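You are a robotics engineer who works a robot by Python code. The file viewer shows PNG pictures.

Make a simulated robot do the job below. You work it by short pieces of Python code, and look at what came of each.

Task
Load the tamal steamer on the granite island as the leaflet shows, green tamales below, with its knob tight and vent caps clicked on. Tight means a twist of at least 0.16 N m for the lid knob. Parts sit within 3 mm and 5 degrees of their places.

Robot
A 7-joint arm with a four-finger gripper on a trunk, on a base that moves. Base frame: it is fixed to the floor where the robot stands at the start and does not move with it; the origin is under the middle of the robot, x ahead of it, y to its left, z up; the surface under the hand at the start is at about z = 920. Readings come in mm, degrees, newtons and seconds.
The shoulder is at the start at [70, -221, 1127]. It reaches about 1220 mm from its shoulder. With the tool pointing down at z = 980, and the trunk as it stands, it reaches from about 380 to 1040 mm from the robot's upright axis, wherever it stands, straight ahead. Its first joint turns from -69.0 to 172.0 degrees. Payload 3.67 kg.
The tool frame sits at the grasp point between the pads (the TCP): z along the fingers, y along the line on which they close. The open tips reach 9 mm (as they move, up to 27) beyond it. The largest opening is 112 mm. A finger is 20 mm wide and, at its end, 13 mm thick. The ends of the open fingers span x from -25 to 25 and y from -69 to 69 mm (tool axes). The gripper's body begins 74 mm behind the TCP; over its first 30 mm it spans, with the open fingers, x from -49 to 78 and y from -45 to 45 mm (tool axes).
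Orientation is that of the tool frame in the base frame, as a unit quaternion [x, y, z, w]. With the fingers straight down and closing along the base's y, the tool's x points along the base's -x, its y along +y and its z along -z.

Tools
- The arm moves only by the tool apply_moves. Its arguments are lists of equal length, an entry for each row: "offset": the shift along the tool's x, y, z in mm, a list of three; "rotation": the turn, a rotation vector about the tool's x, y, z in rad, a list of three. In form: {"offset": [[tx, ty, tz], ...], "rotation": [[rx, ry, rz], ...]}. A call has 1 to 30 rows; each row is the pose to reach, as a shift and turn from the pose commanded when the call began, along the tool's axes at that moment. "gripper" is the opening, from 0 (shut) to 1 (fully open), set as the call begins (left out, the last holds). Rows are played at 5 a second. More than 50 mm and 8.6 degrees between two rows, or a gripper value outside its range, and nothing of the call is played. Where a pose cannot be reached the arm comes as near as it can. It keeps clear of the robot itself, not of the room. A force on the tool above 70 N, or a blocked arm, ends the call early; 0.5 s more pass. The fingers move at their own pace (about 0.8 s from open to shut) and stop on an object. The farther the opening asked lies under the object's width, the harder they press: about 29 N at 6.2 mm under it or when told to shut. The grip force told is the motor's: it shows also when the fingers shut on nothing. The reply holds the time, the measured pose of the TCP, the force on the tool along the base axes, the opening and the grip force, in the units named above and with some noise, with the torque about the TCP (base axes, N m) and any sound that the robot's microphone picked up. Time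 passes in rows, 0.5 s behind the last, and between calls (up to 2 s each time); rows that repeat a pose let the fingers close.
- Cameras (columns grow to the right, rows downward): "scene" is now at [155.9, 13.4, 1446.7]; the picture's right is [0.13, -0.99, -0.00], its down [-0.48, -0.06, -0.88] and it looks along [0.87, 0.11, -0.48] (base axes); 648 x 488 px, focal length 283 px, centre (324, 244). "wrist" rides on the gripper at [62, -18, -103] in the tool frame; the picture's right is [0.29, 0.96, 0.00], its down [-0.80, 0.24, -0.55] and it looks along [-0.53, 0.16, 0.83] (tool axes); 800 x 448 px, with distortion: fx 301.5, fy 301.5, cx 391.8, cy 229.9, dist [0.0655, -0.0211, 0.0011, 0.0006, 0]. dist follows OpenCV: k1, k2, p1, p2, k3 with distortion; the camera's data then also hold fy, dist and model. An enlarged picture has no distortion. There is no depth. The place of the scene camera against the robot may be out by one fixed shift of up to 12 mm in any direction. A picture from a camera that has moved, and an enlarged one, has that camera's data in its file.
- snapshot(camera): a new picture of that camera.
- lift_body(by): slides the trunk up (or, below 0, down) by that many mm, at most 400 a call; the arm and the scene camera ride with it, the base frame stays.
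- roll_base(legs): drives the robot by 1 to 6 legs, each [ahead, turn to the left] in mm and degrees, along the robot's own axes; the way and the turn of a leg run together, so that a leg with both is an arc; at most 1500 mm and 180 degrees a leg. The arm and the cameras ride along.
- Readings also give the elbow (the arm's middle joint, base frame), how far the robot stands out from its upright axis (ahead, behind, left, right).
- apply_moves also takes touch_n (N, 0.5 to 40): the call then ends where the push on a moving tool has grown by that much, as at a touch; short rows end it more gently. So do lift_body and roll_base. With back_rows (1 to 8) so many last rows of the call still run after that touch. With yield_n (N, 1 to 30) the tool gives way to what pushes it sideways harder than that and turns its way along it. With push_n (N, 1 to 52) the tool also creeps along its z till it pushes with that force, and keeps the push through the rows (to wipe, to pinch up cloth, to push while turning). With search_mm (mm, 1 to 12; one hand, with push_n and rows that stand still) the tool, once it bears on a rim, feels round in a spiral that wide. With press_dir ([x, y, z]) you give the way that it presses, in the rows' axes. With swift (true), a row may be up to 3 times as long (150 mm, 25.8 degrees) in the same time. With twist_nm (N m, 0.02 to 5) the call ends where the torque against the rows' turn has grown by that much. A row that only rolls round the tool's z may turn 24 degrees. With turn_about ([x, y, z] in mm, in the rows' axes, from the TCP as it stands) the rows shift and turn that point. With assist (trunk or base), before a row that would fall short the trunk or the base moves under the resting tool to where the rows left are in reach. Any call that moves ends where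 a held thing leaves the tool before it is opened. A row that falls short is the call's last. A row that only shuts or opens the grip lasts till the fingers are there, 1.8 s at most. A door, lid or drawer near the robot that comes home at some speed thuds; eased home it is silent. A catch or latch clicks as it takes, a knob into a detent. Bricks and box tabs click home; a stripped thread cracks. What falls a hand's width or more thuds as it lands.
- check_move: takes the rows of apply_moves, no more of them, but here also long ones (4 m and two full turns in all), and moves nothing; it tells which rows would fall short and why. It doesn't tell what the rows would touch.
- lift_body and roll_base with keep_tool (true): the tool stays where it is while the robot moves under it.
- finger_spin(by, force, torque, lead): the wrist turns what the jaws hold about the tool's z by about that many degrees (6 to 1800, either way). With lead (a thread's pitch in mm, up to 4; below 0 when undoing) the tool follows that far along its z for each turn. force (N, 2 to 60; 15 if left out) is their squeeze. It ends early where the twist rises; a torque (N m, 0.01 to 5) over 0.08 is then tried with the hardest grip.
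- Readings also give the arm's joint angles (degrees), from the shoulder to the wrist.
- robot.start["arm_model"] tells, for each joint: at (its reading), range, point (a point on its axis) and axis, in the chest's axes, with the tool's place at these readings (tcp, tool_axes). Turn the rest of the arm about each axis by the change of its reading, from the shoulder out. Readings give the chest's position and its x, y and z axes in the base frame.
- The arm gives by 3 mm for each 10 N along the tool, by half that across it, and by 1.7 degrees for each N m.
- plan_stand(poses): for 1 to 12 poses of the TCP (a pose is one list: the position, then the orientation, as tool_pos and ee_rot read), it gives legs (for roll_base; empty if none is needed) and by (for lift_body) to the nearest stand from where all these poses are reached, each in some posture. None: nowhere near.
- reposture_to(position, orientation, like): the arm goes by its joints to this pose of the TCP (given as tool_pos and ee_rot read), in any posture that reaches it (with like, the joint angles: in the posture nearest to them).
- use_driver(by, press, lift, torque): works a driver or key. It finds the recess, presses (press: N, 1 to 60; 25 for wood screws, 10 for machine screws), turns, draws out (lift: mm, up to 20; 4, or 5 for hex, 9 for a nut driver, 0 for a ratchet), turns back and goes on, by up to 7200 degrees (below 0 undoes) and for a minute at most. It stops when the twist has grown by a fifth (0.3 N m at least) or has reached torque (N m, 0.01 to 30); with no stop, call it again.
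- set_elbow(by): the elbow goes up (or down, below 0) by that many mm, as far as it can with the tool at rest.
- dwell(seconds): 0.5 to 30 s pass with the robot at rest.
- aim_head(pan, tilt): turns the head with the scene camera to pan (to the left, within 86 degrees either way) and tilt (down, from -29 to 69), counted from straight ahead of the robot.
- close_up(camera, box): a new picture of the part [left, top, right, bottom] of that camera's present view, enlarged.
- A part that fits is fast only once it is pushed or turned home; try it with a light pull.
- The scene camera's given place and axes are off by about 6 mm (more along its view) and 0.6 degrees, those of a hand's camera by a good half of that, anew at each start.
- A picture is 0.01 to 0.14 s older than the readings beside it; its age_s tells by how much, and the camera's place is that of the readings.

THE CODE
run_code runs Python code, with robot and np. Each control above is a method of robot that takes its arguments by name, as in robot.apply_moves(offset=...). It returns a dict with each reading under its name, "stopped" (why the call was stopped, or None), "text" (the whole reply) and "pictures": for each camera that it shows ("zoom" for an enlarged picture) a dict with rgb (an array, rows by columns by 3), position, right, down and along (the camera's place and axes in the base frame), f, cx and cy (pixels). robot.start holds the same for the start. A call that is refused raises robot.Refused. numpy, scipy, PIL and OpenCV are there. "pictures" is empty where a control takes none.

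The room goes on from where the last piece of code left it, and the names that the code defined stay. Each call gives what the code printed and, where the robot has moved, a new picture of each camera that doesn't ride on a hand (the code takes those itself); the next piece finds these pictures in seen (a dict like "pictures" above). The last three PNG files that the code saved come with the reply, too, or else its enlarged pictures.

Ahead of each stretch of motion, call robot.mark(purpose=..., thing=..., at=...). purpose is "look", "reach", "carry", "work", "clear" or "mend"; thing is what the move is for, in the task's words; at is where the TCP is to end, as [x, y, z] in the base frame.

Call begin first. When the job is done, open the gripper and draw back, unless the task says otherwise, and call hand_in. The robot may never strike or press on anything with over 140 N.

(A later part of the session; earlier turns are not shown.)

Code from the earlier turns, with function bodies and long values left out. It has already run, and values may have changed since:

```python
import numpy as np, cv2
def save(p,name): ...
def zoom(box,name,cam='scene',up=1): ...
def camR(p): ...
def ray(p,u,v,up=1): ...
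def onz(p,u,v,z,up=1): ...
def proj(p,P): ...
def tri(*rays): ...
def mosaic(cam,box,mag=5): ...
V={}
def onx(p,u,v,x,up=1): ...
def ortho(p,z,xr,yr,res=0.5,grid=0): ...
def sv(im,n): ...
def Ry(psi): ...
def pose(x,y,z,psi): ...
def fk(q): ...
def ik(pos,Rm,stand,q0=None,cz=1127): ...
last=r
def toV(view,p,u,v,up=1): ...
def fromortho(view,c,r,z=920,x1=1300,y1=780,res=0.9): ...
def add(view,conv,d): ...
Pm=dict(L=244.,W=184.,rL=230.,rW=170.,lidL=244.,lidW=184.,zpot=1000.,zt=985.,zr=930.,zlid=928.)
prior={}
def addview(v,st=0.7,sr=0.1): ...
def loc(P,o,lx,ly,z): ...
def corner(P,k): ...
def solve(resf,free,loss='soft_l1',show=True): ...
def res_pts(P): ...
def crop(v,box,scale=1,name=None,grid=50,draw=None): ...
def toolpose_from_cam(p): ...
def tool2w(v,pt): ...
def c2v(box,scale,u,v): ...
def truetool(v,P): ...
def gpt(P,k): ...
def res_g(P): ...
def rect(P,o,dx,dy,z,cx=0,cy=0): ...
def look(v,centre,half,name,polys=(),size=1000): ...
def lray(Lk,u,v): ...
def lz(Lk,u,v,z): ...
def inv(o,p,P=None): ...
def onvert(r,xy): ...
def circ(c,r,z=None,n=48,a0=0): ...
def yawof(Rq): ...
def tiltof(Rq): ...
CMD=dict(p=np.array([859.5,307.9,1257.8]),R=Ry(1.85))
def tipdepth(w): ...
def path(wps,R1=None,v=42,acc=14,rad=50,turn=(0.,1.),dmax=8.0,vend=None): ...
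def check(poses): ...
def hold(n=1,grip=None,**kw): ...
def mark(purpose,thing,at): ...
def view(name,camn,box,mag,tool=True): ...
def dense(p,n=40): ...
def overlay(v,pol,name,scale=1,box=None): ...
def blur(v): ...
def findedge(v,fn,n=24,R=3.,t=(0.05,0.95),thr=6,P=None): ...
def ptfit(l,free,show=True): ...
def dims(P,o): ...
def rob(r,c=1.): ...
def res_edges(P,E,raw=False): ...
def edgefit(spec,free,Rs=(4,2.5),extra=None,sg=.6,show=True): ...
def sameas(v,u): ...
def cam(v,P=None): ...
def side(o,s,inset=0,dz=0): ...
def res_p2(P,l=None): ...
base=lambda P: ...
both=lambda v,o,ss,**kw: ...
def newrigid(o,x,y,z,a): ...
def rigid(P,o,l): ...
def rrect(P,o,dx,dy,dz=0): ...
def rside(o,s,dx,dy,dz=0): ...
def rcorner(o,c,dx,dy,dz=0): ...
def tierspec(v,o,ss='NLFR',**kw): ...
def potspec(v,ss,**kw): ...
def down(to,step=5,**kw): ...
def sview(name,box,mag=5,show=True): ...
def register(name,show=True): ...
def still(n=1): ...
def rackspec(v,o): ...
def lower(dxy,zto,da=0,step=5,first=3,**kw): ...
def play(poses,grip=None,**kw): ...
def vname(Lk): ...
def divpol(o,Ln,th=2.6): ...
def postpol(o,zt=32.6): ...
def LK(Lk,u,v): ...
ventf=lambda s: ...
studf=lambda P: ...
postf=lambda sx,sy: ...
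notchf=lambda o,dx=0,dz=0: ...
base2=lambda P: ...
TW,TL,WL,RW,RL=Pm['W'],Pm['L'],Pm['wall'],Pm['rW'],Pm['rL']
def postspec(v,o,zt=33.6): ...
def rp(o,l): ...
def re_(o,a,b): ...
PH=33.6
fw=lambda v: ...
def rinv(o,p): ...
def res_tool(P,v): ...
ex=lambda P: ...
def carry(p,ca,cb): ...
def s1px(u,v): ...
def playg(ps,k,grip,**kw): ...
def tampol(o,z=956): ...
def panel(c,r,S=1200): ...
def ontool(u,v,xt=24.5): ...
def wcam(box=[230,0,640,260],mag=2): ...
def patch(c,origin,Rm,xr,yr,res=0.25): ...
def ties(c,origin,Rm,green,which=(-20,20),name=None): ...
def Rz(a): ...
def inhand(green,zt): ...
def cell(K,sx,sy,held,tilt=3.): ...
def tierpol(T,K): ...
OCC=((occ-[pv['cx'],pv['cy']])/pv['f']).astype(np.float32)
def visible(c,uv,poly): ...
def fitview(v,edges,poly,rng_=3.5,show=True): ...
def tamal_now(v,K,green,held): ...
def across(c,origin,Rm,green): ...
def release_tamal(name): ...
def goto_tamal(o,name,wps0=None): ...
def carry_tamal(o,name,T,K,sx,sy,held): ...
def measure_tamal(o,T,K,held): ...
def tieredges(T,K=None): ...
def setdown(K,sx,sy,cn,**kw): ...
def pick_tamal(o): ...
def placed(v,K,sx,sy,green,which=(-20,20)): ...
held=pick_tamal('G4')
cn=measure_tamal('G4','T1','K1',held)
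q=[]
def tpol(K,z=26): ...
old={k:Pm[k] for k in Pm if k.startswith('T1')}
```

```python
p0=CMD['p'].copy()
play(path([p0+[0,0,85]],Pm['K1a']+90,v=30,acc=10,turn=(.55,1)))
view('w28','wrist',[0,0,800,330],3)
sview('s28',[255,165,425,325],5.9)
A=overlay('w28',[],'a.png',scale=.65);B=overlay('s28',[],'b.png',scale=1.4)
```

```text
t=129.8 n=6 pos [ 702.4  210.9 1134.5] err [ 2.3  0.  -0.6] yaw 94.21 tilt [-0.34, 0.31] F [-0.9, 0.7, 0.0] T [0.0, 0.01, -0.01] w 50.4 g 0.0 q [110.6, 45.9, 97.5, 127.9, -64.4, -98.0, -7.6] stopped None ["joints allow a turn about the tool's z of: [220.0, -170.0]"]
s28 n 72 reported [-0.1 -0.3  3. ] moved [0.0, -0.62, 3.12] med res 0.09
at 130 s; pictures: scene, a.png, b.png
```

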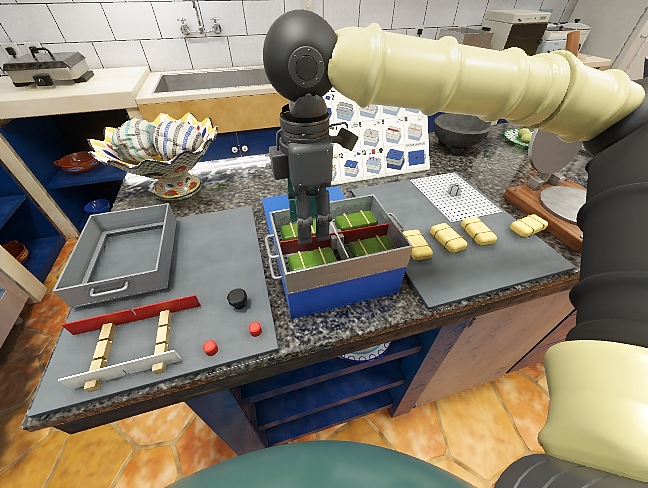

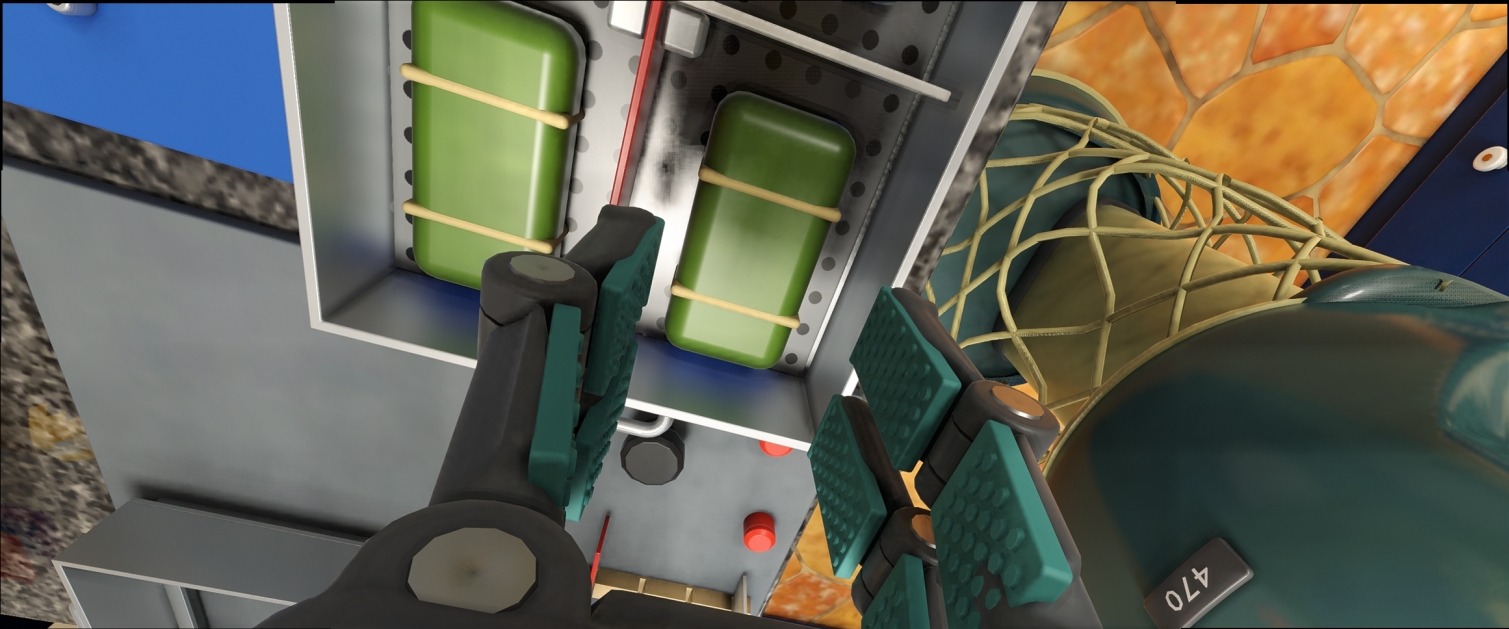

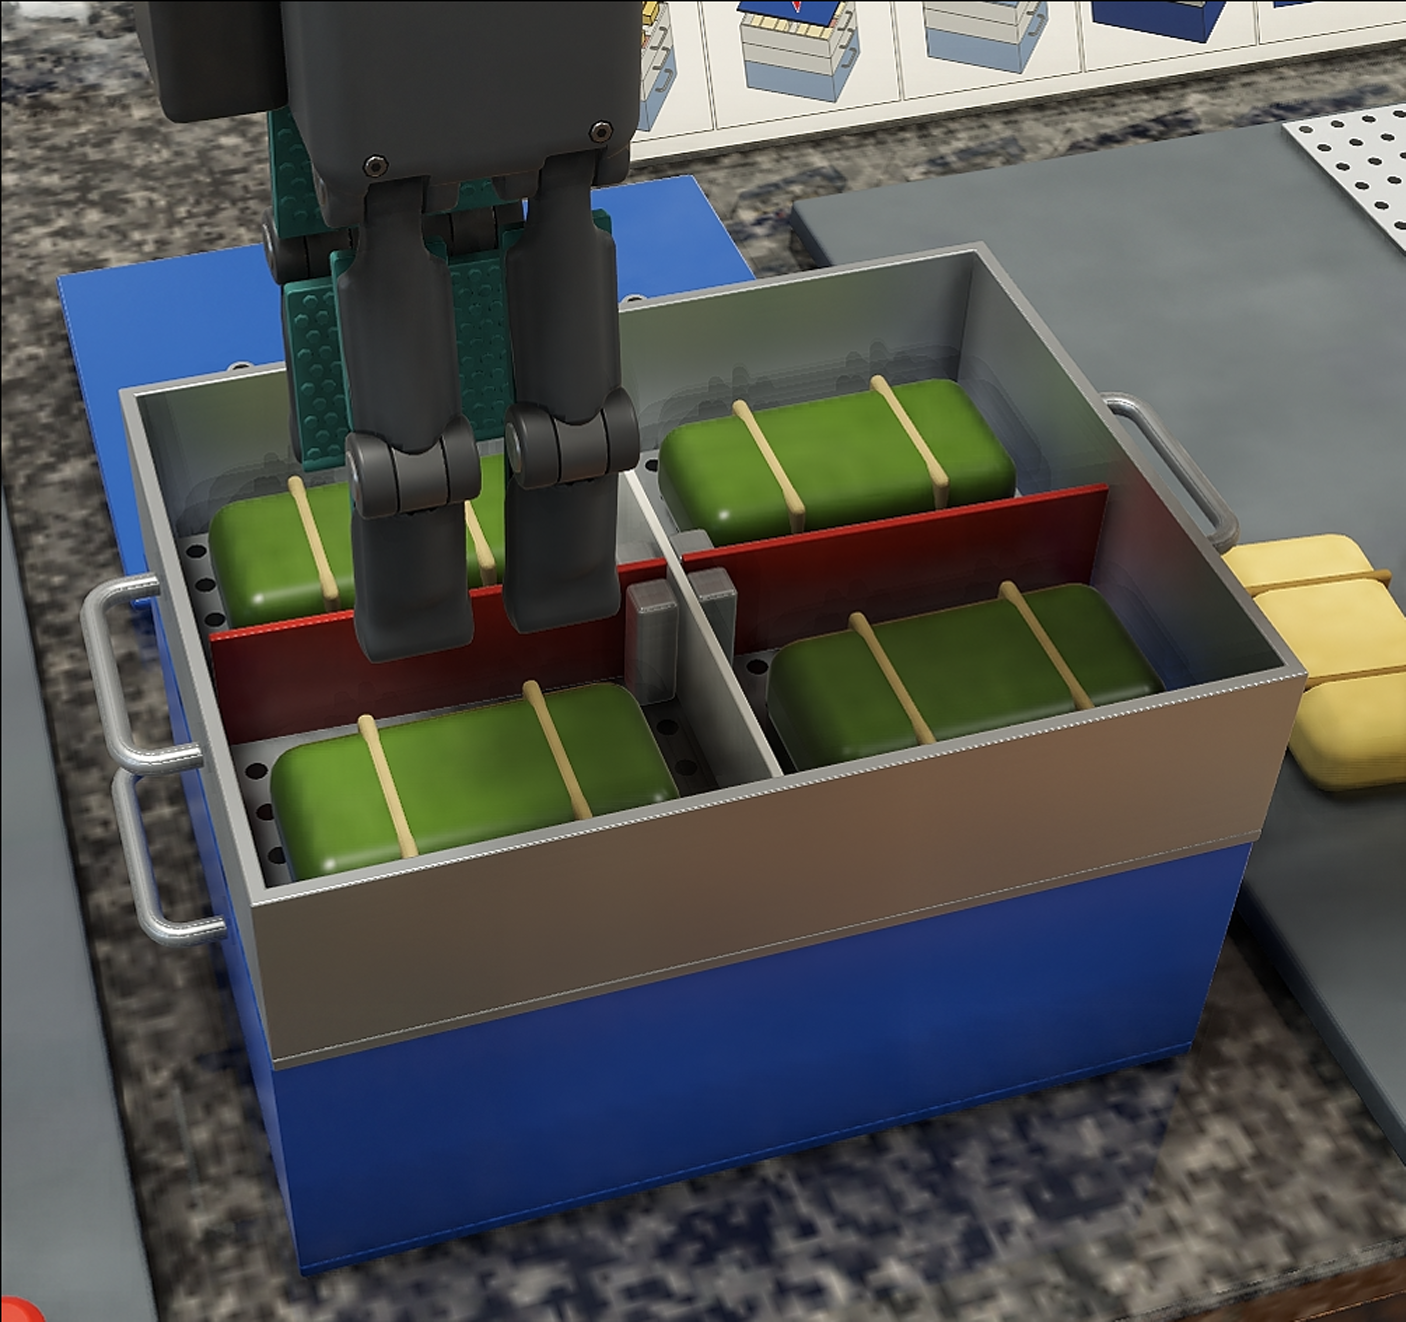

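```python
edgefit(tierspec('s28','q','NLR')+tierspec('s28','q','F',t=(.62,.95)),['qx','qy','qa'],Rs=(2.5,1.5))
for k in 'xya': Pm['T1'+k]=Pm['q'+k]
# pot: its lower edges in the first view give the height of those edges, then its place now
newrigid('pb',Pm['potx'],Pm['poty'],919.,Pm['pota'])
def potedges(v): return [(v,rside('pb','N',TW,TL)),(v,re_('pb',[-TW/2,-TL/2,5],[-TW/2,-TL/2,75])),(v,re_('pb',[-TW/2,TL/2,0],[0,TL/2,0]))]
edgefit(potedges('s1'),['pbz','pby','pba'],Rs=(3,1.5));edgefit(potedges('s28'),['pbx','pby','pba'],Rs=(3,1.5))
for i in range(6): Pm[f'w28_{i}']=0.
fitview('w28',tieredges('T1')[:8],OCC)
TP={'a':(1,-1,dict(s28=[(739,406),(877,381),(795,510),(939,480)])),'b':(1,1,dict(s28=[(294,483),None,(330,597),(487,564)],w28=[(411,207),(408,71),(545,247),(562,122)])),
'c':(-1,-1,dict(s28=[(857,620),(1007,589),None,None])),'d':(-1,1,dict(s28=[(367,722),(531,687),None,None],w28=[(678,291),(707,174),(792,322),(833,216)]))}
pl=[];fr=[];Pm['ttz']=Pm['K1z']+26
for o,(sx,sy,d) in TP.items():
    o='g'+o;p=rigid(Pm,'K1',[sx*45,sy*62,0]);Pm.update({o+'x':p[0],o+'y':p[1],o+'a':4.});fr+=[o+k for k in 'xya'];prior[o+'a']=(4,1)
    for v,l in d.items():
        for (a,b),uv in zip([(1,1),(1,-1),(-1,1),(-1,-1)],l):
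            if uv: pl.append((v,lambda P,o=o,a=a,b=b:loc(P,o,a*23.1,b*20,P['ttz']),LK(B if v=='s28' else A,*uv)))
pl+=[('s28',rp('K1',[-7.36,7.36,PH]),LK(B,652,596)),('s28',rp('K1',[-7.36,-7.36,PH]),LK(B,713,583)),('w28',rp('K1',[-7.36,7.36,PH]),LK(A,686,30))]
solve(lambda P:res_p2(P,pl),fr+['ttz','K1x','K1y','K1z']);print(res_p2(Pm,pl))
for o,(sx,sy,d) in TP.items():
    p=np.array([Pm['g'+o+'x'],Pm['g'+o+'y'],Pm['ttz']]);print(o,'off in pot',(inv('pot',p)-[sx*45,sy*62,0])[:2],'tier',(rinv('T1',p)-[sx*45,sy*62,0])[:2],'rack',(rinv('K1',p)-[sx*45,sy*62,0])[:2])
```

```text
qx=747.23(0.09)  qy=149.32(0.07)  qa=3.99(0.05)
edges n/med/sd: 24/-0.1/0.2 24/0.1/0.2 24/0.2/0.2 24/-0.1/0.1 22/-0.0/0.2 24/0.2/0.1 24/-0.3/0.1 24/0.2/0.1
pbz=919.47(0.27)  pby=149.84(0.13)  pba=3.90(0.13)
edges n/med/sd: 24/0.0/0.1 24/0.1/0.4 23/-0.1/0.4
pbx=749.32(0.20)  pby=149.14(0.16)  pba=3.16(0.14)
edges n/med/sd: 16/0.3/0.8 24/0.1/0.1 16/-0.1/0.8
w28 delta [0.07, 0.05, -1.28, -0.09, -0.02, -0.03] edges 4/2.6 15/-0.1 17/0.4 17/-0.5 22/0.1 19/-1.8 - -
gax=796.73(0.58)  gay=91.00(0.30)  gaa=3.09(0.48)  gbx=789.81(0.35)  gby=212.84(0.17)  gba=4.07(0.23)  gcx=707.74(0.50)  gcy=85.39(0.42)  gca=4.08(0.69)  gdx=698.69(0.50)  gdy=207.99(0.24)  gda=4.16(0.39)  ttz=1035.37(0.35)  K1x=747.45(0.18)  K1y=148.80(0.14)  K1z=1010.40(0.44)
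[-0.8 -1.3 -0.4 -0.5  0.2  0.1  1.   2.6 -1.2 -0.1  0.3  0.1  0.1  1.9 -6.4  0.2 -5.2 -0.7  5.3  1.1  1.9 -0.2 -0.2  0.1  0.2 -0.1 -1.5  0.7 -0.8  1.2 -3.9
 -3.4 -4.7 -1.3  8.   2.1  7.6  0.1  1.4 -0.5 -1.   0.5 -0.   0.1]
a off in pot [-2.  0.] tier [0.3 0.4] rack [0.1 0.9]
b off in pot [-0.6 -2. ] tier [ 1.9 -1.6] rack [ 1.8 -1.1]
c off in pot [-1.2  0.5] tier [1.2 0.9] rack [0.9 1.5]
d off in pot [-1.8 -0.5] tier [ 0.7 -0.1] rack [0.5 0.5]
at 130 s; pictures: none, as the robot has not moved
```

```python
ims=[]
for v in ['s1','s28']:
    row=[]
    for sy in (1,-1):
        p=loc(Pm,'pot',-TW/2,sy*TL/2,919.5);row.append(ortho(cam(v),919.5,(p[0]-15,p[0]+15),(p[1]-20,p[1]+20),0.08,5))
    ims.append(np.hstack([r[:370,:495] for r in row]))
sv(np.vstack(ims),'a.png')
for i in range(6): Pm[f'w28_{i}']=0.
pl2=[('w28',rcorner('T1','FL',TW,TL),LK(A,311,327)),('w28',rcorner('T1','FL',TW-2*WL,TL-2*WL),LK(A,321,320))]
solve(lambda P:np.r_[res_p2(P,pl2)/2,res_p2(P,[x for x in pl if x[0]=='w28'])/4],fw('w28'),loss='linear')
for R in (4,2.5):
    E=[]
    for fn in tieredges('T1')[:6]:
        uv=findedge('w28',fn,n=60,R=R,t=(.02,.98))
        if len(uv): uv=uv[visible(cam('w28'),uv,OCC)]
        E.append(('w28',fn,uv,.6))
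    solve(lambda P:np.r_[res_edges(P,E),res_p2(P,pl)/1.5],fw('w28')+fr+['ttz','K1x','K1y','K1z'],loss='linear',show=R<3)
print([(len(e[2]),round(float(np.median(res_edges(Pm,[e],1))),1)) for e in E if len(e[2])]);print(res_p2(Pm,pl))
for o,(sx,sy,d) in TP.items():
    p=np.array([Pm['g'+o+'x'],Pm['g'+o+'y'],Pm['ttz']]);print(o,'off in pot',(inv('pot',p)-[sx*45,sy*62,0])[:2],'tier',(rinv('T1',p)-[sx*45,sy*62,0])[:2],'rack',(rinv('K1',p)-[sx*45,sy*62,0])[:2])
overlay('w28',tierpol('T1','K1'),'b.png',box=[350,0,1700,750]);
```

```text
w28_0=-0.05(0.69)  w28_1=0.08(0.66)  w28_2=-0.04(0.59)  w28_3=0.04(0.17)  w28_4=0.07(0.16)  w28_5=-0.03(0.13)
w28_0=0.04(0.61)  w28_1=-0.40(0.57)  w28_2=-0.48(0.22)  w28_3=-0.07(0.14)  w28_4=0.08(0.14)  w28_5=-0.06(0.10)  gax=797.46(0.56)  gay=90.75(0.33)  gaa=3.41(0.52)  gbx=789.73(0.19)  gby=212.67(0.17)  gba=3.99(0.26)  gcx=708.21(0.61)  gcy=85.19(0.54)  gca=4.04(0.81)  gdx=698.60(0.17)  gdy=207.97(0.24)  gda=3.94(0.30)  ttz=1034.90(0.31)  K1x=747.38(0.30)  K1y=148.44(0.24)  K1z=1010.33(0.57)
[(16, -0.1), (1, -0.9), (17, 0.4), (17, -0.4), (22, -0.3), (15, -0.6)]
[-0.9 -1.3 -0.9 -0.8  0.7 -0.1  1.1  2.  -0.5  0.9  0.8  1.2  0.5  3.  -5.4 -0.5 -3.4  0.   5.1  0.7  2.2  0.6 -0.2  0.   0.2 -0.1 -1.1  1.7 -0.3  2.5 -5.3
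 -3.9 -5.6 -0.4  5.2  2.1  5.   1.5  2.5 -0.4  0.1  0.6 -0.8  0.9]
a off in pot [-1.3 -0.3] tier [1.  0.1] rack [0.9 0.9]
b off in pot [-0.6 -2.1] tier [ 1.8 -1.8] rack [ 1.7 -0.9]
c off in pot [-0.7  0.3] tier [1.6 0.7] rack [1.5 1.6]
d off in pot [-1.9 -0.6] tier [ 0.6 -0.1] rack [0.5 0.8]
at 130 s; pictures: a.png, b.png
```

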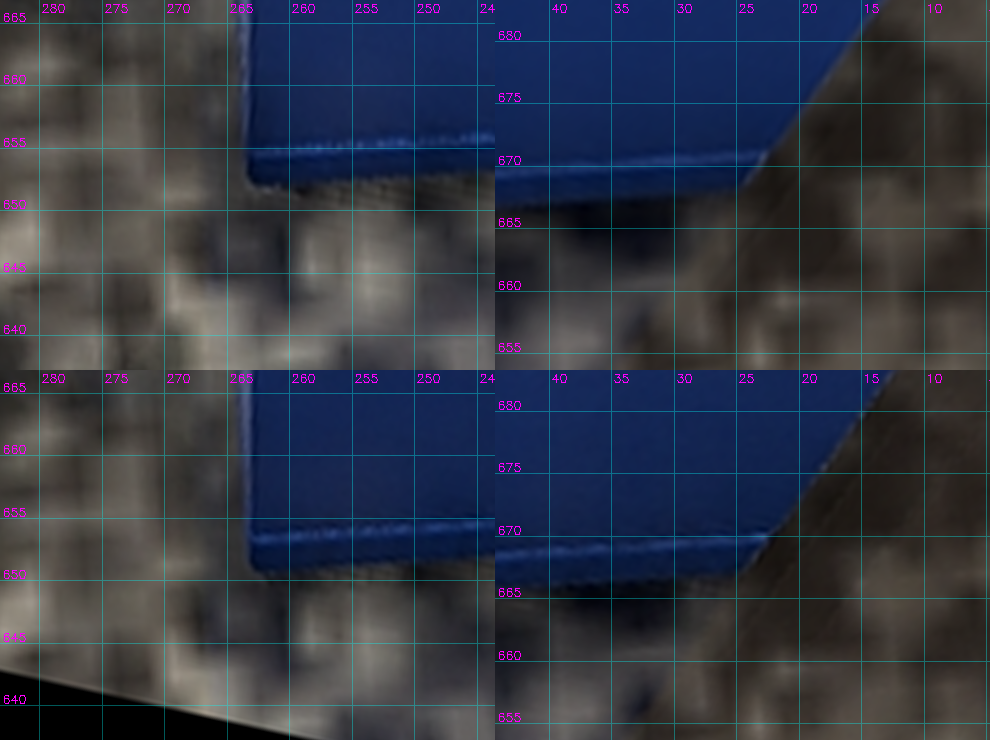

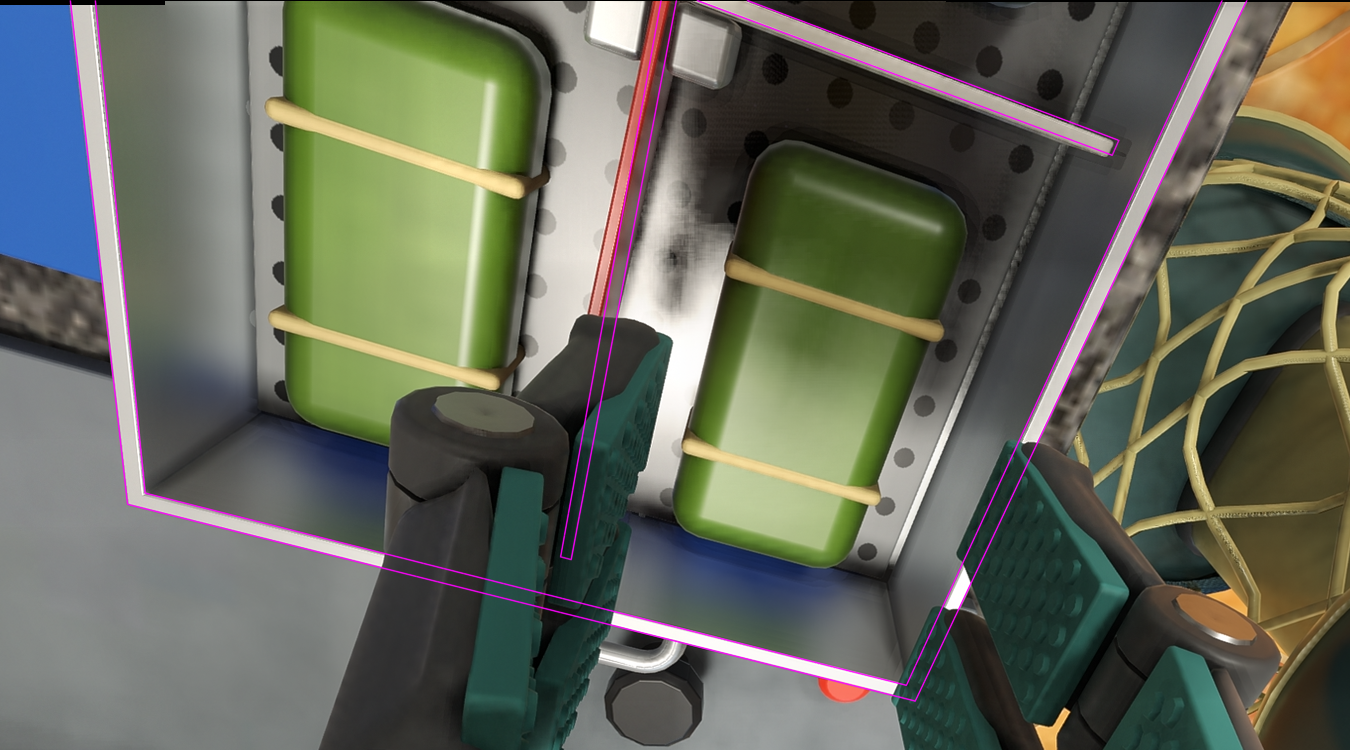

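```python
Pm['potx']=748.75;Pm['poty']=149.7
stand=(192.1,296.3,1.8)
def fkw(q):
    a,b,pts=fk(q);Rb=Rz(stand[2]);o=np.array([stand[0],stand[1],1127.]);return Rb@a+o,Rb@b,[Rb@p+o for p in pts]
q0=np.array(last['joint angles']);print(fkw(q0)[0],fkw(q0)[2][3],last['elbow'])
g=loc(Pm,'t2',0,-87.8,987)
for like in ([139,-15,30,86,-10,-52,32],[135,-5,45,86,-25,-60,40],[130,5,55,86,-40,-65,45]):
    q1,e=ik(g+[0,0,95],Ry(Pm['t2a']).as_matrix(),stand,q0=like);print('goal',q1,e,fkw(q1)[2][3])
    for t in np.linspace(0,1,7):
        a,b,pts=fkw(q0+(q1-q0)*t);print('   ',a,np.degrees(b[:2,2]),pts[3])
```

```text
[ 700.8  211.7 1131. ] [ 641.  -259.3 1268.1] [641.8, -259.2, 1272.3]
goal [146.8 -15.4  32.5  86.3  -7.2 -58.2  36.8] 0.00018907865200352137 [ 561.1  243.4 1525.5]
    [ 700.8  211.7 1131. ] [-0.3  0.3] [ 641.  -259.3 1268.1]
    [ 698.7  288.8 1117.9] [-10.3  -1.2] [ 674.7 -183.8 1324.1]
    [ 702.   356.7 1100.2] [-17.3  -2.9] [ 687.5 -101.3 1381.3]
    [ 718.9  414.3 1079. ] [-20.4  -3.5] [ 679.8  -14.7 1434.2]
    [ 755.8  460.  1060.6] [-18.9  -2.6] [ 654.    73.1 1478.4]
    [ 814.   493.7 1056.6] [-12.2  -1.1] [ 613.   159.9 1509.8]
    [ 887.6  518.8 1082. ] [0. 0.] [ 561.1  243.4 1525.5]
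goal [140.7  -7.6  42.6  86.3 -23.8 -61.1  48.7] 0.00022552599726899272 [ 610.9  181.2 1506.5]
    [ 700.8  211.7 1131. ] [-0.3  0.3] [ 641.  -259.3 1268.1]
    [ 711.2  282.1 1122.1] [-7.7  0. ] [ 672.4 -193.8 1315.3]
    [ 724.6  346.6 1108.7] [-12.8  -0.7] [ 688.1 -122.6 1363.7]
    [ 746.3  403.4 1092. ] [-14.9  -1.1] [ 688.5  -47.8 1409.9]
    [ 780.3  450.9 1076.6] [-13.7  -0.9] [ 674.5   29.  1450.8]
    [ 828.2  488.7 1070.1] [-8.8 -0.4] [ 647.9  105.8 1483.8]
    [ 887.6  518.8 1082. ] [-0.  0.] [ 610.9  181.2 1506.5]
goal [134.   -1.4  52.6  86.3 -37.8 -66.1  58.1] 0.00032723989578980675 [ 656.4  131.4 1471.5]
    [ 700.8  211.7 1131. ] [-0.3  0.3] [ 641.  -259.3 1268.1]
    [ 721.2  275.4 1125.5] [-5.6  0.7] [ 671.1 -201.6 1306.3]
    [ 742.8  335.9 1115.5] [-9.2  0.5] [ 689.8 -139.2 1345.4]
    [ 768.5  391.4 1102.4] [-10.6   0.3] [ 697.   -73.4 1383.3]
    [ 800.7  440.5 1089.2] [-9.7  0.1] [ 693.3   -5.6 1418.1]
    [ 840.6  482.6 1080.4] [-6.2  0.1] [ 679.4   63.1 1448. ]
    [ 887.6  518.8 1082. ] [-0.  0.] [ 656.4  131.4 1471.5]
at 130 s; pictures: none, as the robot has not moved
```

```python
def repost(p,Rq,like):
    global last
    r=robot.reposture_to(position=[float(a) for a in p],orientation=[float(a) for a in Rq.as_quat()],like=[float(a) for a in like]);last=r
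    CMD['p'],CMD['R']=np.array(p,float),Rq;print(r['text']);return r
mark('reach','second steamer tier',g)
q1,e=ik(g+[0,0,90],Ry(Pm['t2a']).as_matrix(),stand,q0=[139,-15,30,86,-10,-52,32])
repost(g+[0,0,90],Ry(Pm['t2a']),q1)
view('w29','wrist',[0,0,800,330],2)
overlay('w29',[rect(Pm,'t2',TL,TW,Pm['zt']),rect(Pm,'t2',TL-27,TW-27,Pm['zt']-52.4)],'a.png');
```

```text
time_s: 134.4
tool_pos: [889.4, 518.9, 1077.0]
ee_rot: [-0.034, 0.999, 0.001, 0.0]
force: [0.2, 0.3, -0.2]
torque: [-0.01, 0.0, 0.01]
width: 50.4
grasp_force: 0.1
joint angles: [144.9, -13.2, 35.2, 86.6, -12.1, -57.9, 40.3]
elbow: [574.8, 224.5, 1523.6]
trunk travel left (down, up): [-578.0, 262.0]
robot x, y, heading: [192.3, 295.2, 2.2]
stands out: [771.0, 280.0, 300.0, 302.0]
chest position: [192.7, 296.2, 1130.1]
chest axes: [[0.9995, 0.0313, -0.0005], [-0.0313, 0.9995, 0.0004], [0.0006, -0.0004, 1.0]]
head pan, tilt: [-14.1, 43.9]
at 134 s; pictures: scene, a.png
```

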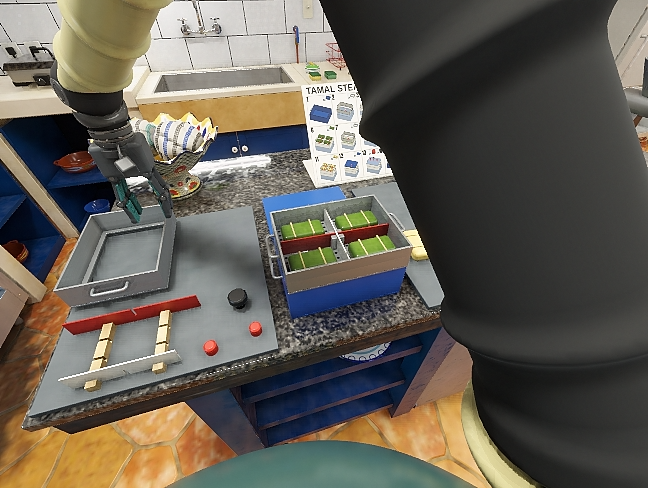

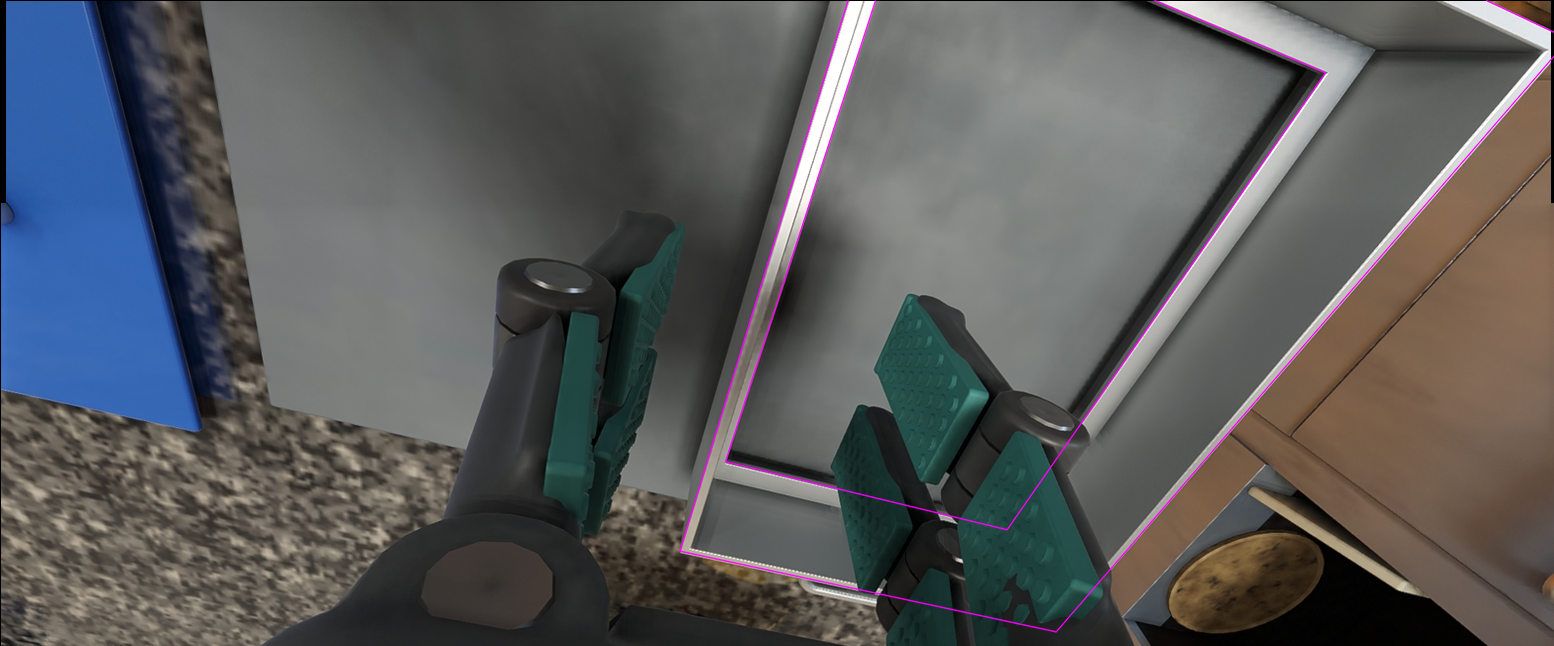

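```python
c=np.array([1130,560,1060])
A=look('s0',c,220,'a.png',size=1100);B=look('s1',c,220,'b.png',size=1100)
```

```text
at 134 s; pictures: a.png, b.png
```

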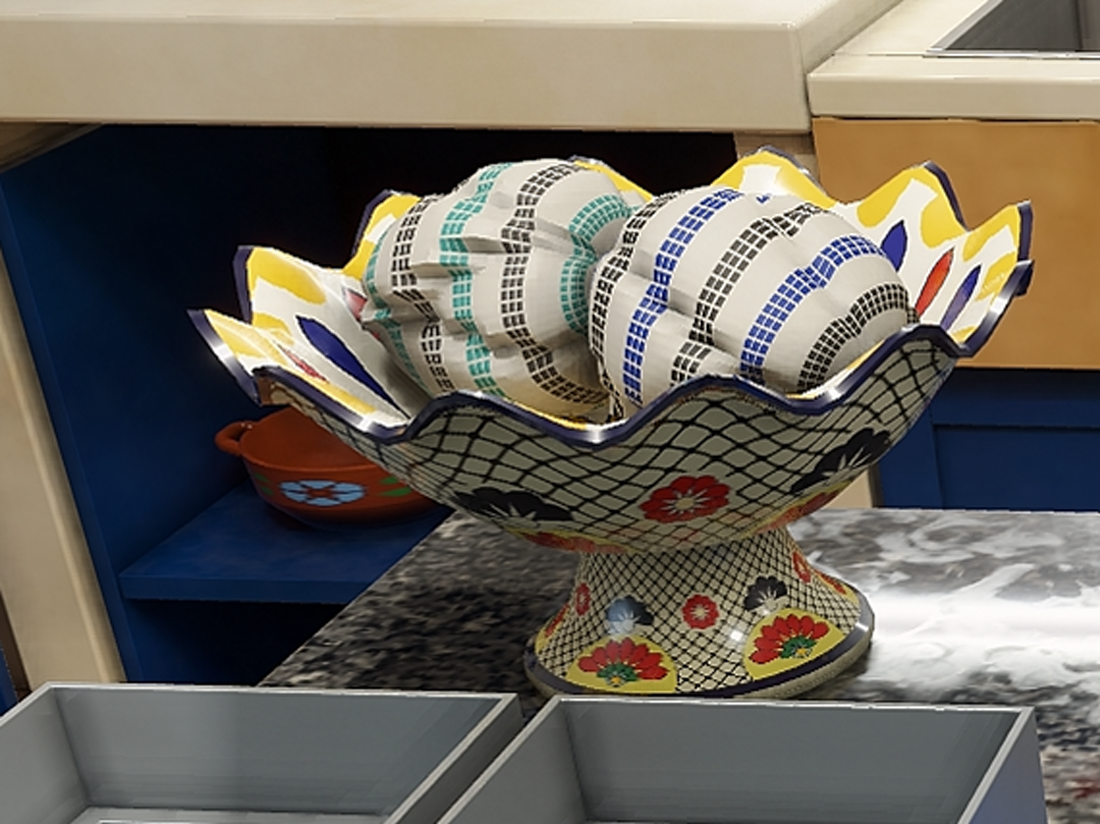

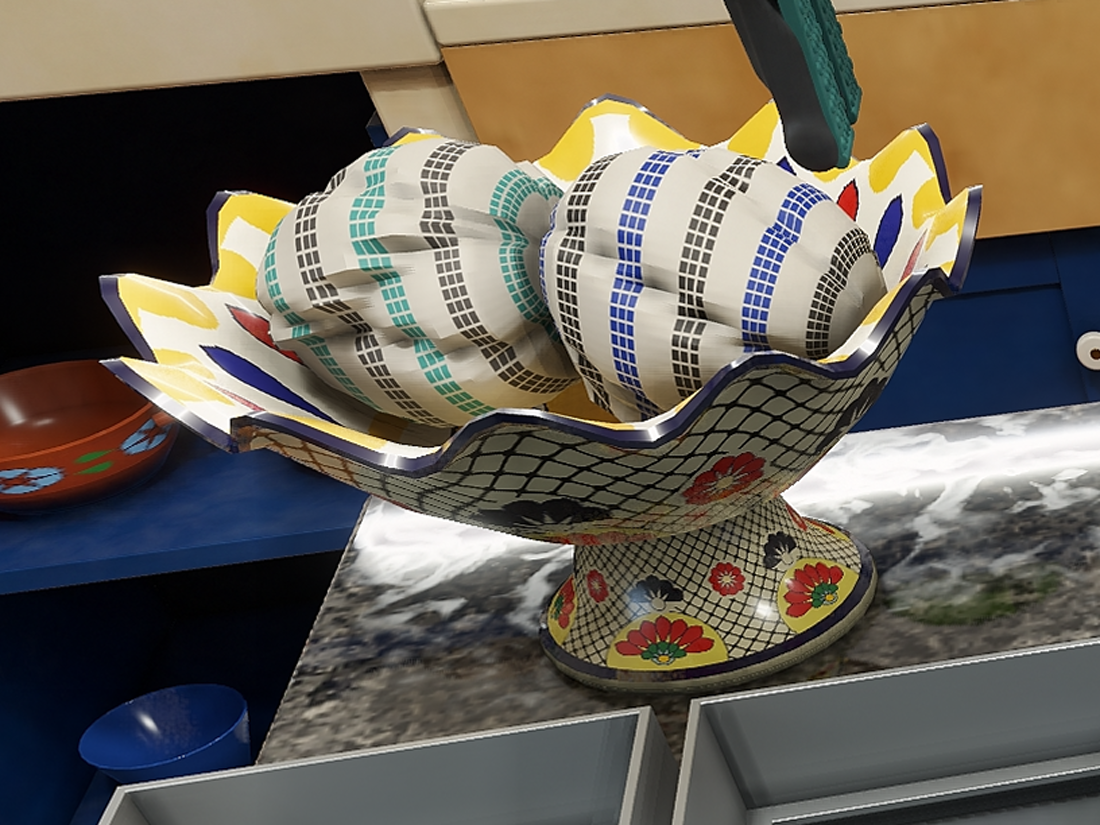

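```python
tips=[tri(lray(A,*a),lray(B,*b)) for a,b in [((460,394),(503,412)),((715,377),(762,353)),((262,370),(240,418)),((190,311),(102,361)),((925,325),(933,270))]]
print(tips)
tgt=np.array([748.0,149.4,1105.2])+Rz(4.0)@[87.8,0,0]
keep=dict(CMD);CMD['p']=g.copy()
ps=path([g+[-30,-10,178],tgt+[0,0,58],tgt+[0,0,26]],94.0,v=34,acc=9,rad=[60,25,0],turn=(.25,.93),dmax=7.5)
CMD.update(keep)
for p,Rq in ps:
    cs=np.array([p+Rq.apply([a,b,58]) for a,b in[(120,0),(120,178),(-120,178),(-120,0),(-145,88)]]);print(p,round(yawof(Rq)),'xmax %.0f ymin %.0f xmin %.0f bottom %.0f'%(cs[:,0].max(),cs[:,1].min(),cs[:,0].min(),cs[0,2]))
```

```text
[(array([1041.4,  542.7, 1101.5]), [0.5, 0.5]), (array([1074.5,  460.4, 1100. ]), [0.5, 0.5]), (array([1071.3,  639.1, 1095.5]), [0.0, 0.0]), (array([1121.3,  698.5, 1099.8]), [0.0, 0.0]), (array([1138.9,  403. , 1100.4]), [0.2, 0.2])]
[886.9 518.6 991.2] 4 xmax 1025 ymin 510 xmin 755 bottom 933
[ 884.7  517.8 1003.9] 4 xmax 1023 ymin 510 xmin 753 bottom 946
[ 881.2  516.7 1024.9] 4 xmax 1020 ymin 508 xmin 749 bottom 967
[ 876.2  515.  1054.4] 4 xmax 1015 ymin 507 xmin 744 bottom 996
[ 870.7  513.2 1087. ] 4 xmax 1009 ymin 505 xmin 739 bottom 1029
[ 865.2  510.4 1119.6] 4 xmax 1004 ymin 502 xmin 733 bottom 1062
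[ 859.5  496.3 1148.5] 6 xmax 994 ymin 483 xmin 720 bottom 1091
[ 855.5  470.  1162.6] 13 xmax 977 ymin 443 xmin 699 bottom 1105
[ 853.7  446.1 1164.7] 20 xmax 966 ymin 405 xmin 680 bottom 1107
[ 852.2  422.4 1164.6] 27 xmax 959 ymin 367 xmin 664 bottom 1107
[ 850.7  398.8 1164.4] 35 xmax 949 ymin 330 xmin 651 bottom 1106
[ 849.3  375.1 1164.3] 42 xmax 938 ymin 295 xmin 641 bottom 1106
[ 847.8  351.5 1164.2] 49 xmax 926 ymin 260 xmin 635 bottom 1106
[ 846.3  327.8 1164.1] 57 xmax 912 ymin 228 xmin 632 bottom 1106
[ 844.8  304.2 1164. ] 64 xmax 897 ymin 196 xmin 632 bottom 1106
[ 843.4  280.5 1163.8] 71 xmax 882 ymin 167 xmin 636 bottom 1106
[ 841.9  256.9 1163.7] 79 xmax 866 ymin 139 xmin 644 bottom 1106
[ 840.4  232.4 1163.6] 86 xmax 849 ymin 113 xmin 654 bottom 1106
[ 838.4  201.2 1163.4] 92 xmax 843 ymin 75 xmin 656 bottom 1105
[ 836.6  171.5 1162.3] 94 xmax 845 ymin 39 xmin 651 bottom 1104
[ 835.7  156.8 1148.2] 94 xmax 844 ymin 25 xmin 650 bottom 1090
[ 835.6  155.5 1135.5] 94 xmax 844 ymin 23 xmin 650 bottom 1077
[ 835.6  155.5 1131.2] 94 xmax 844 ymin 23 xmin 650 bottom 1073
at 134 s; pictures: none, as the robot has not moved
```

```python
r=play(path([g+[-0.7,0,0]],v=28,acc=10,vend=7),grip=30)
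c=wcam([230,0,800,320]);V['tmp']['rgb']=c['rgb'];overlay(c,[rect(Pm,'t2',TL,TW,Pm['zt']),rect(Pm,'t2',TL-27,TW-27,Pm['zt']-52.4)],'b.png')
r=hold(1,grip=0);assert 2.5<r['width']<5
mark('carry','second steamer tier',tgt)
ps=path([g+[-30,-10,178],tgt+[0,0,58],tgt+[0,0,26]],94.0,v=34,acc=9,rad=[60,25,0],turn=(.25,.93),dmax=7.5)
t=check(ps);assert t.startswith('every'),t
play(ps);print(last['elbow'])
sview('s30',[240,130,440,330],5)
fr=newrigid('h',748,149.4,1139.5,3.9);Pm['hv']=-1.6
A=overlay('s30',[rrect(Pm,'h',TW,TL),rrect(Pm,'T1',TW,TL)],'a.png',scale=1.3)
```

```text
t=136.2 n=7 pos [887.5 519.  985.4] err [ 0.6  0.2 -1.6] yaw 3.90 tilt [-0.0, 0.11] F [-0.1, 0.9, 0.2] T [0.02, 0.02, -0.03] w 29.6 g 0.1 q [138.9, -14.2, 34.5, 89.3, -16.5, -50.4, 43.5] stopped None ["joints allow a turn about the tool's z of: [0.0, -250.0]"]
t=136.7 n=1 pos [887.  518.2 986.9] err [ 0.1 -0.6 -0.1] yaw 3.90 tilt [-0.0, 0.11] F [-0.9, -1.0, 0.6] T [0.03, -0.27, 0.02] w 3.9 g 26.5 q [139.0, -14.2, 34.5, 89.4, -16.4, -50.4, 43.5] stopped None ['mean force: [-0.25, 0.14, 0.45]', "joints allow a turn about the tool's z of: [0.0, -250.0]"]
t=142.0 n=23 pos [ 836.   155.1 1130.2] err [ 0.4 -0.4 -1. ] yaw 93.73 tilt [-0.08, 0.08] F [1.0, 0.2, -3.1] T [0.04, -0.24, 0.02] w 3.9 g 26.7 q [147.9, 35.1, 42.4, 113.0, -49.4, -70.7, -41.2] stopped None ["joints allow a turn about the tool's z of: [240.0, -140.0]"]
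[533.2, -194.1, 1489.7]
s30 n 76 reported [ 0.1 -0.2  3.5] moved [-0.02, -0.18, 3.52] med res 0.11
at 142 s; pictures: scene, b.png, a.png
```

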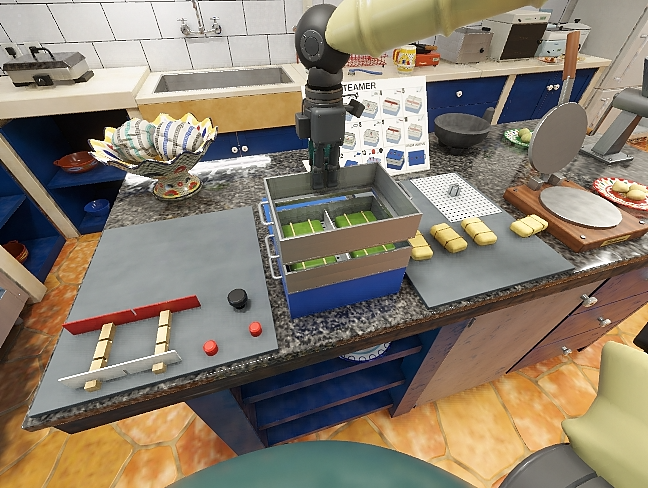

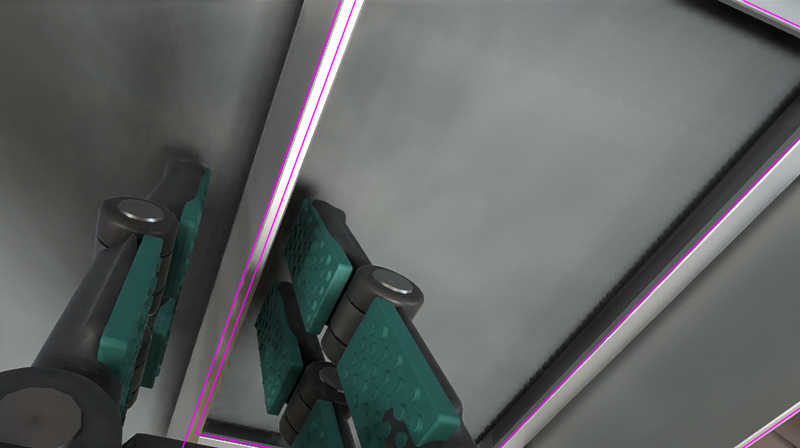

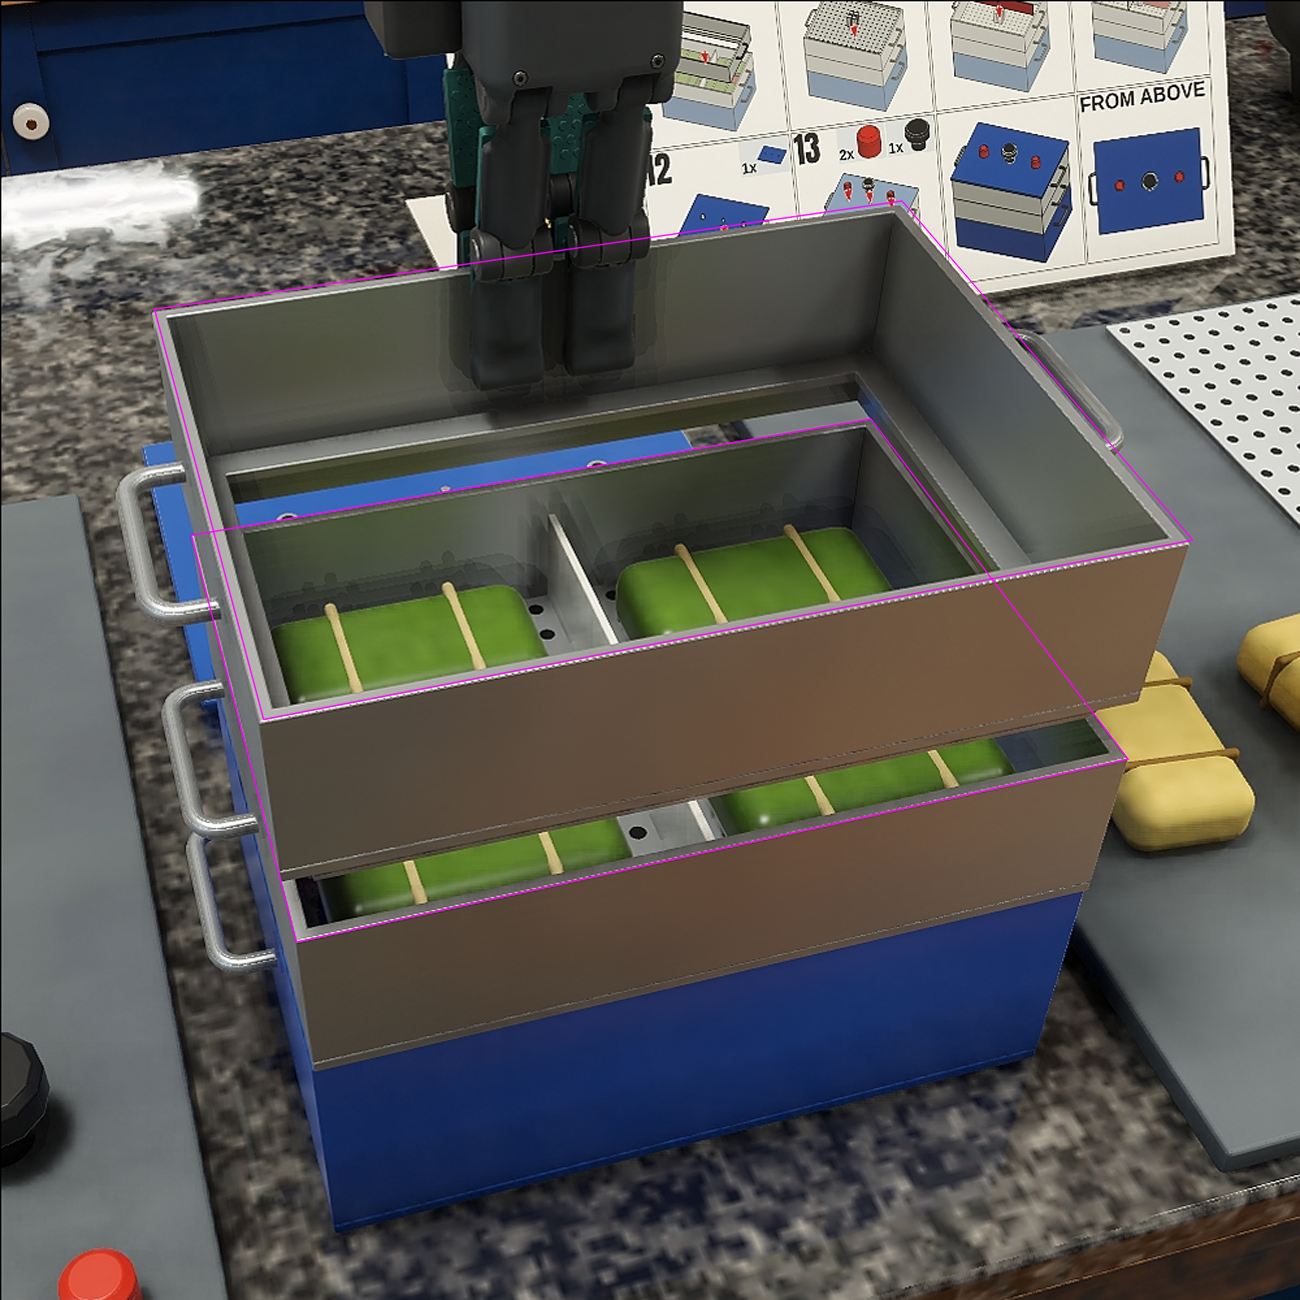

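```python
ptfit([('s30',rcorner('h',k,TW,TL),LK(A,*uv)) for k,uv in dict(NL=(259,721),NR=(1189,542),FL=(151,312),FR=(901,203)).items()],fr)
sp=tierspec('s30','h','NLR')+tierspec('s30','h','F',t=(.05,.35))+tierspec('s30','h','F',t=(.7,.95))+[('s30',rside('h','F',TW-26.9,TL-26.9,-52.3))]
edgefit(sp,fr,Rs=(2.5,1.5))
bot=rigid(Pm,'h',[0,0,-55]);print(bot,rigid(Pm,'h',[88,0,0]))
d=np.array([748.0,149.4])-bot[:2]+[0.3,0];print(d)
assert np.abs(d).max()<3
zf=rigid(Pm,'h',[88,0,0])[2]
lower(d,CMD['p'][2]-(zf-1115.6)-1.2,da=4.0-Pm['ha'],touch_n=9)
sview('s31',[240,130,440,330],5)
fr=newrigid('T2',748,149.4,1115.6,4)
A=overlay('s31',[rrect(Pm,'T2',TW,TL)],'a.png',scale=1.3)
```

```text
hx=747.65(0.81)  hy=150.30(0.32)  hz=1139.05(0.60)  ha=3.79(0.16)  hu=-0.06(0.17)  hv=-1.47(0.18)
hx=747.08(0.33)  hy=150.37(0.09)  hz=1138.95(0.24)  ha=3.86(0.08)  hu=0.09(0.07)  hv=-1.50(0.05)
edges n/med/sd: 24/-0.0/0.1 24/0.1/0.1 24/0.2/0.2 24/-0.2/0.2 19/-0.1/0.2 24/0.1/0.0 24/-0.4/0.1 24/0.3/0.0 23/-0.3/0.2 24/0.3/0.0 19/0.0/0.4
[ 748.5  150.5 1084. ] [ 834.9  156.3 1141.3]
[-0.2 -1.1]
t=143.7 n=6 pos [ 835.7  154.2 1104.6] err [ 0.3 -0.2  0.3] yaw 94.21 tilt [-0.49, -0.02] F [-0.8, 2.4, 0.9] T [-0.32, 0.01, -0.19] w 3.9 g 27.3 q [146.4, 35.2, 41.6, 114.1, -50.9, -68.9, -40.8] stopped None ["joints allow a turn about the tool's z of: [250.0, -140.0]"]
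s31 n 97 reported [-0.2 -0.3  3.2] moved [-0.08, -0.28, 3.39] med res 0.09
at 144 s; pictures: scene, a.png
```

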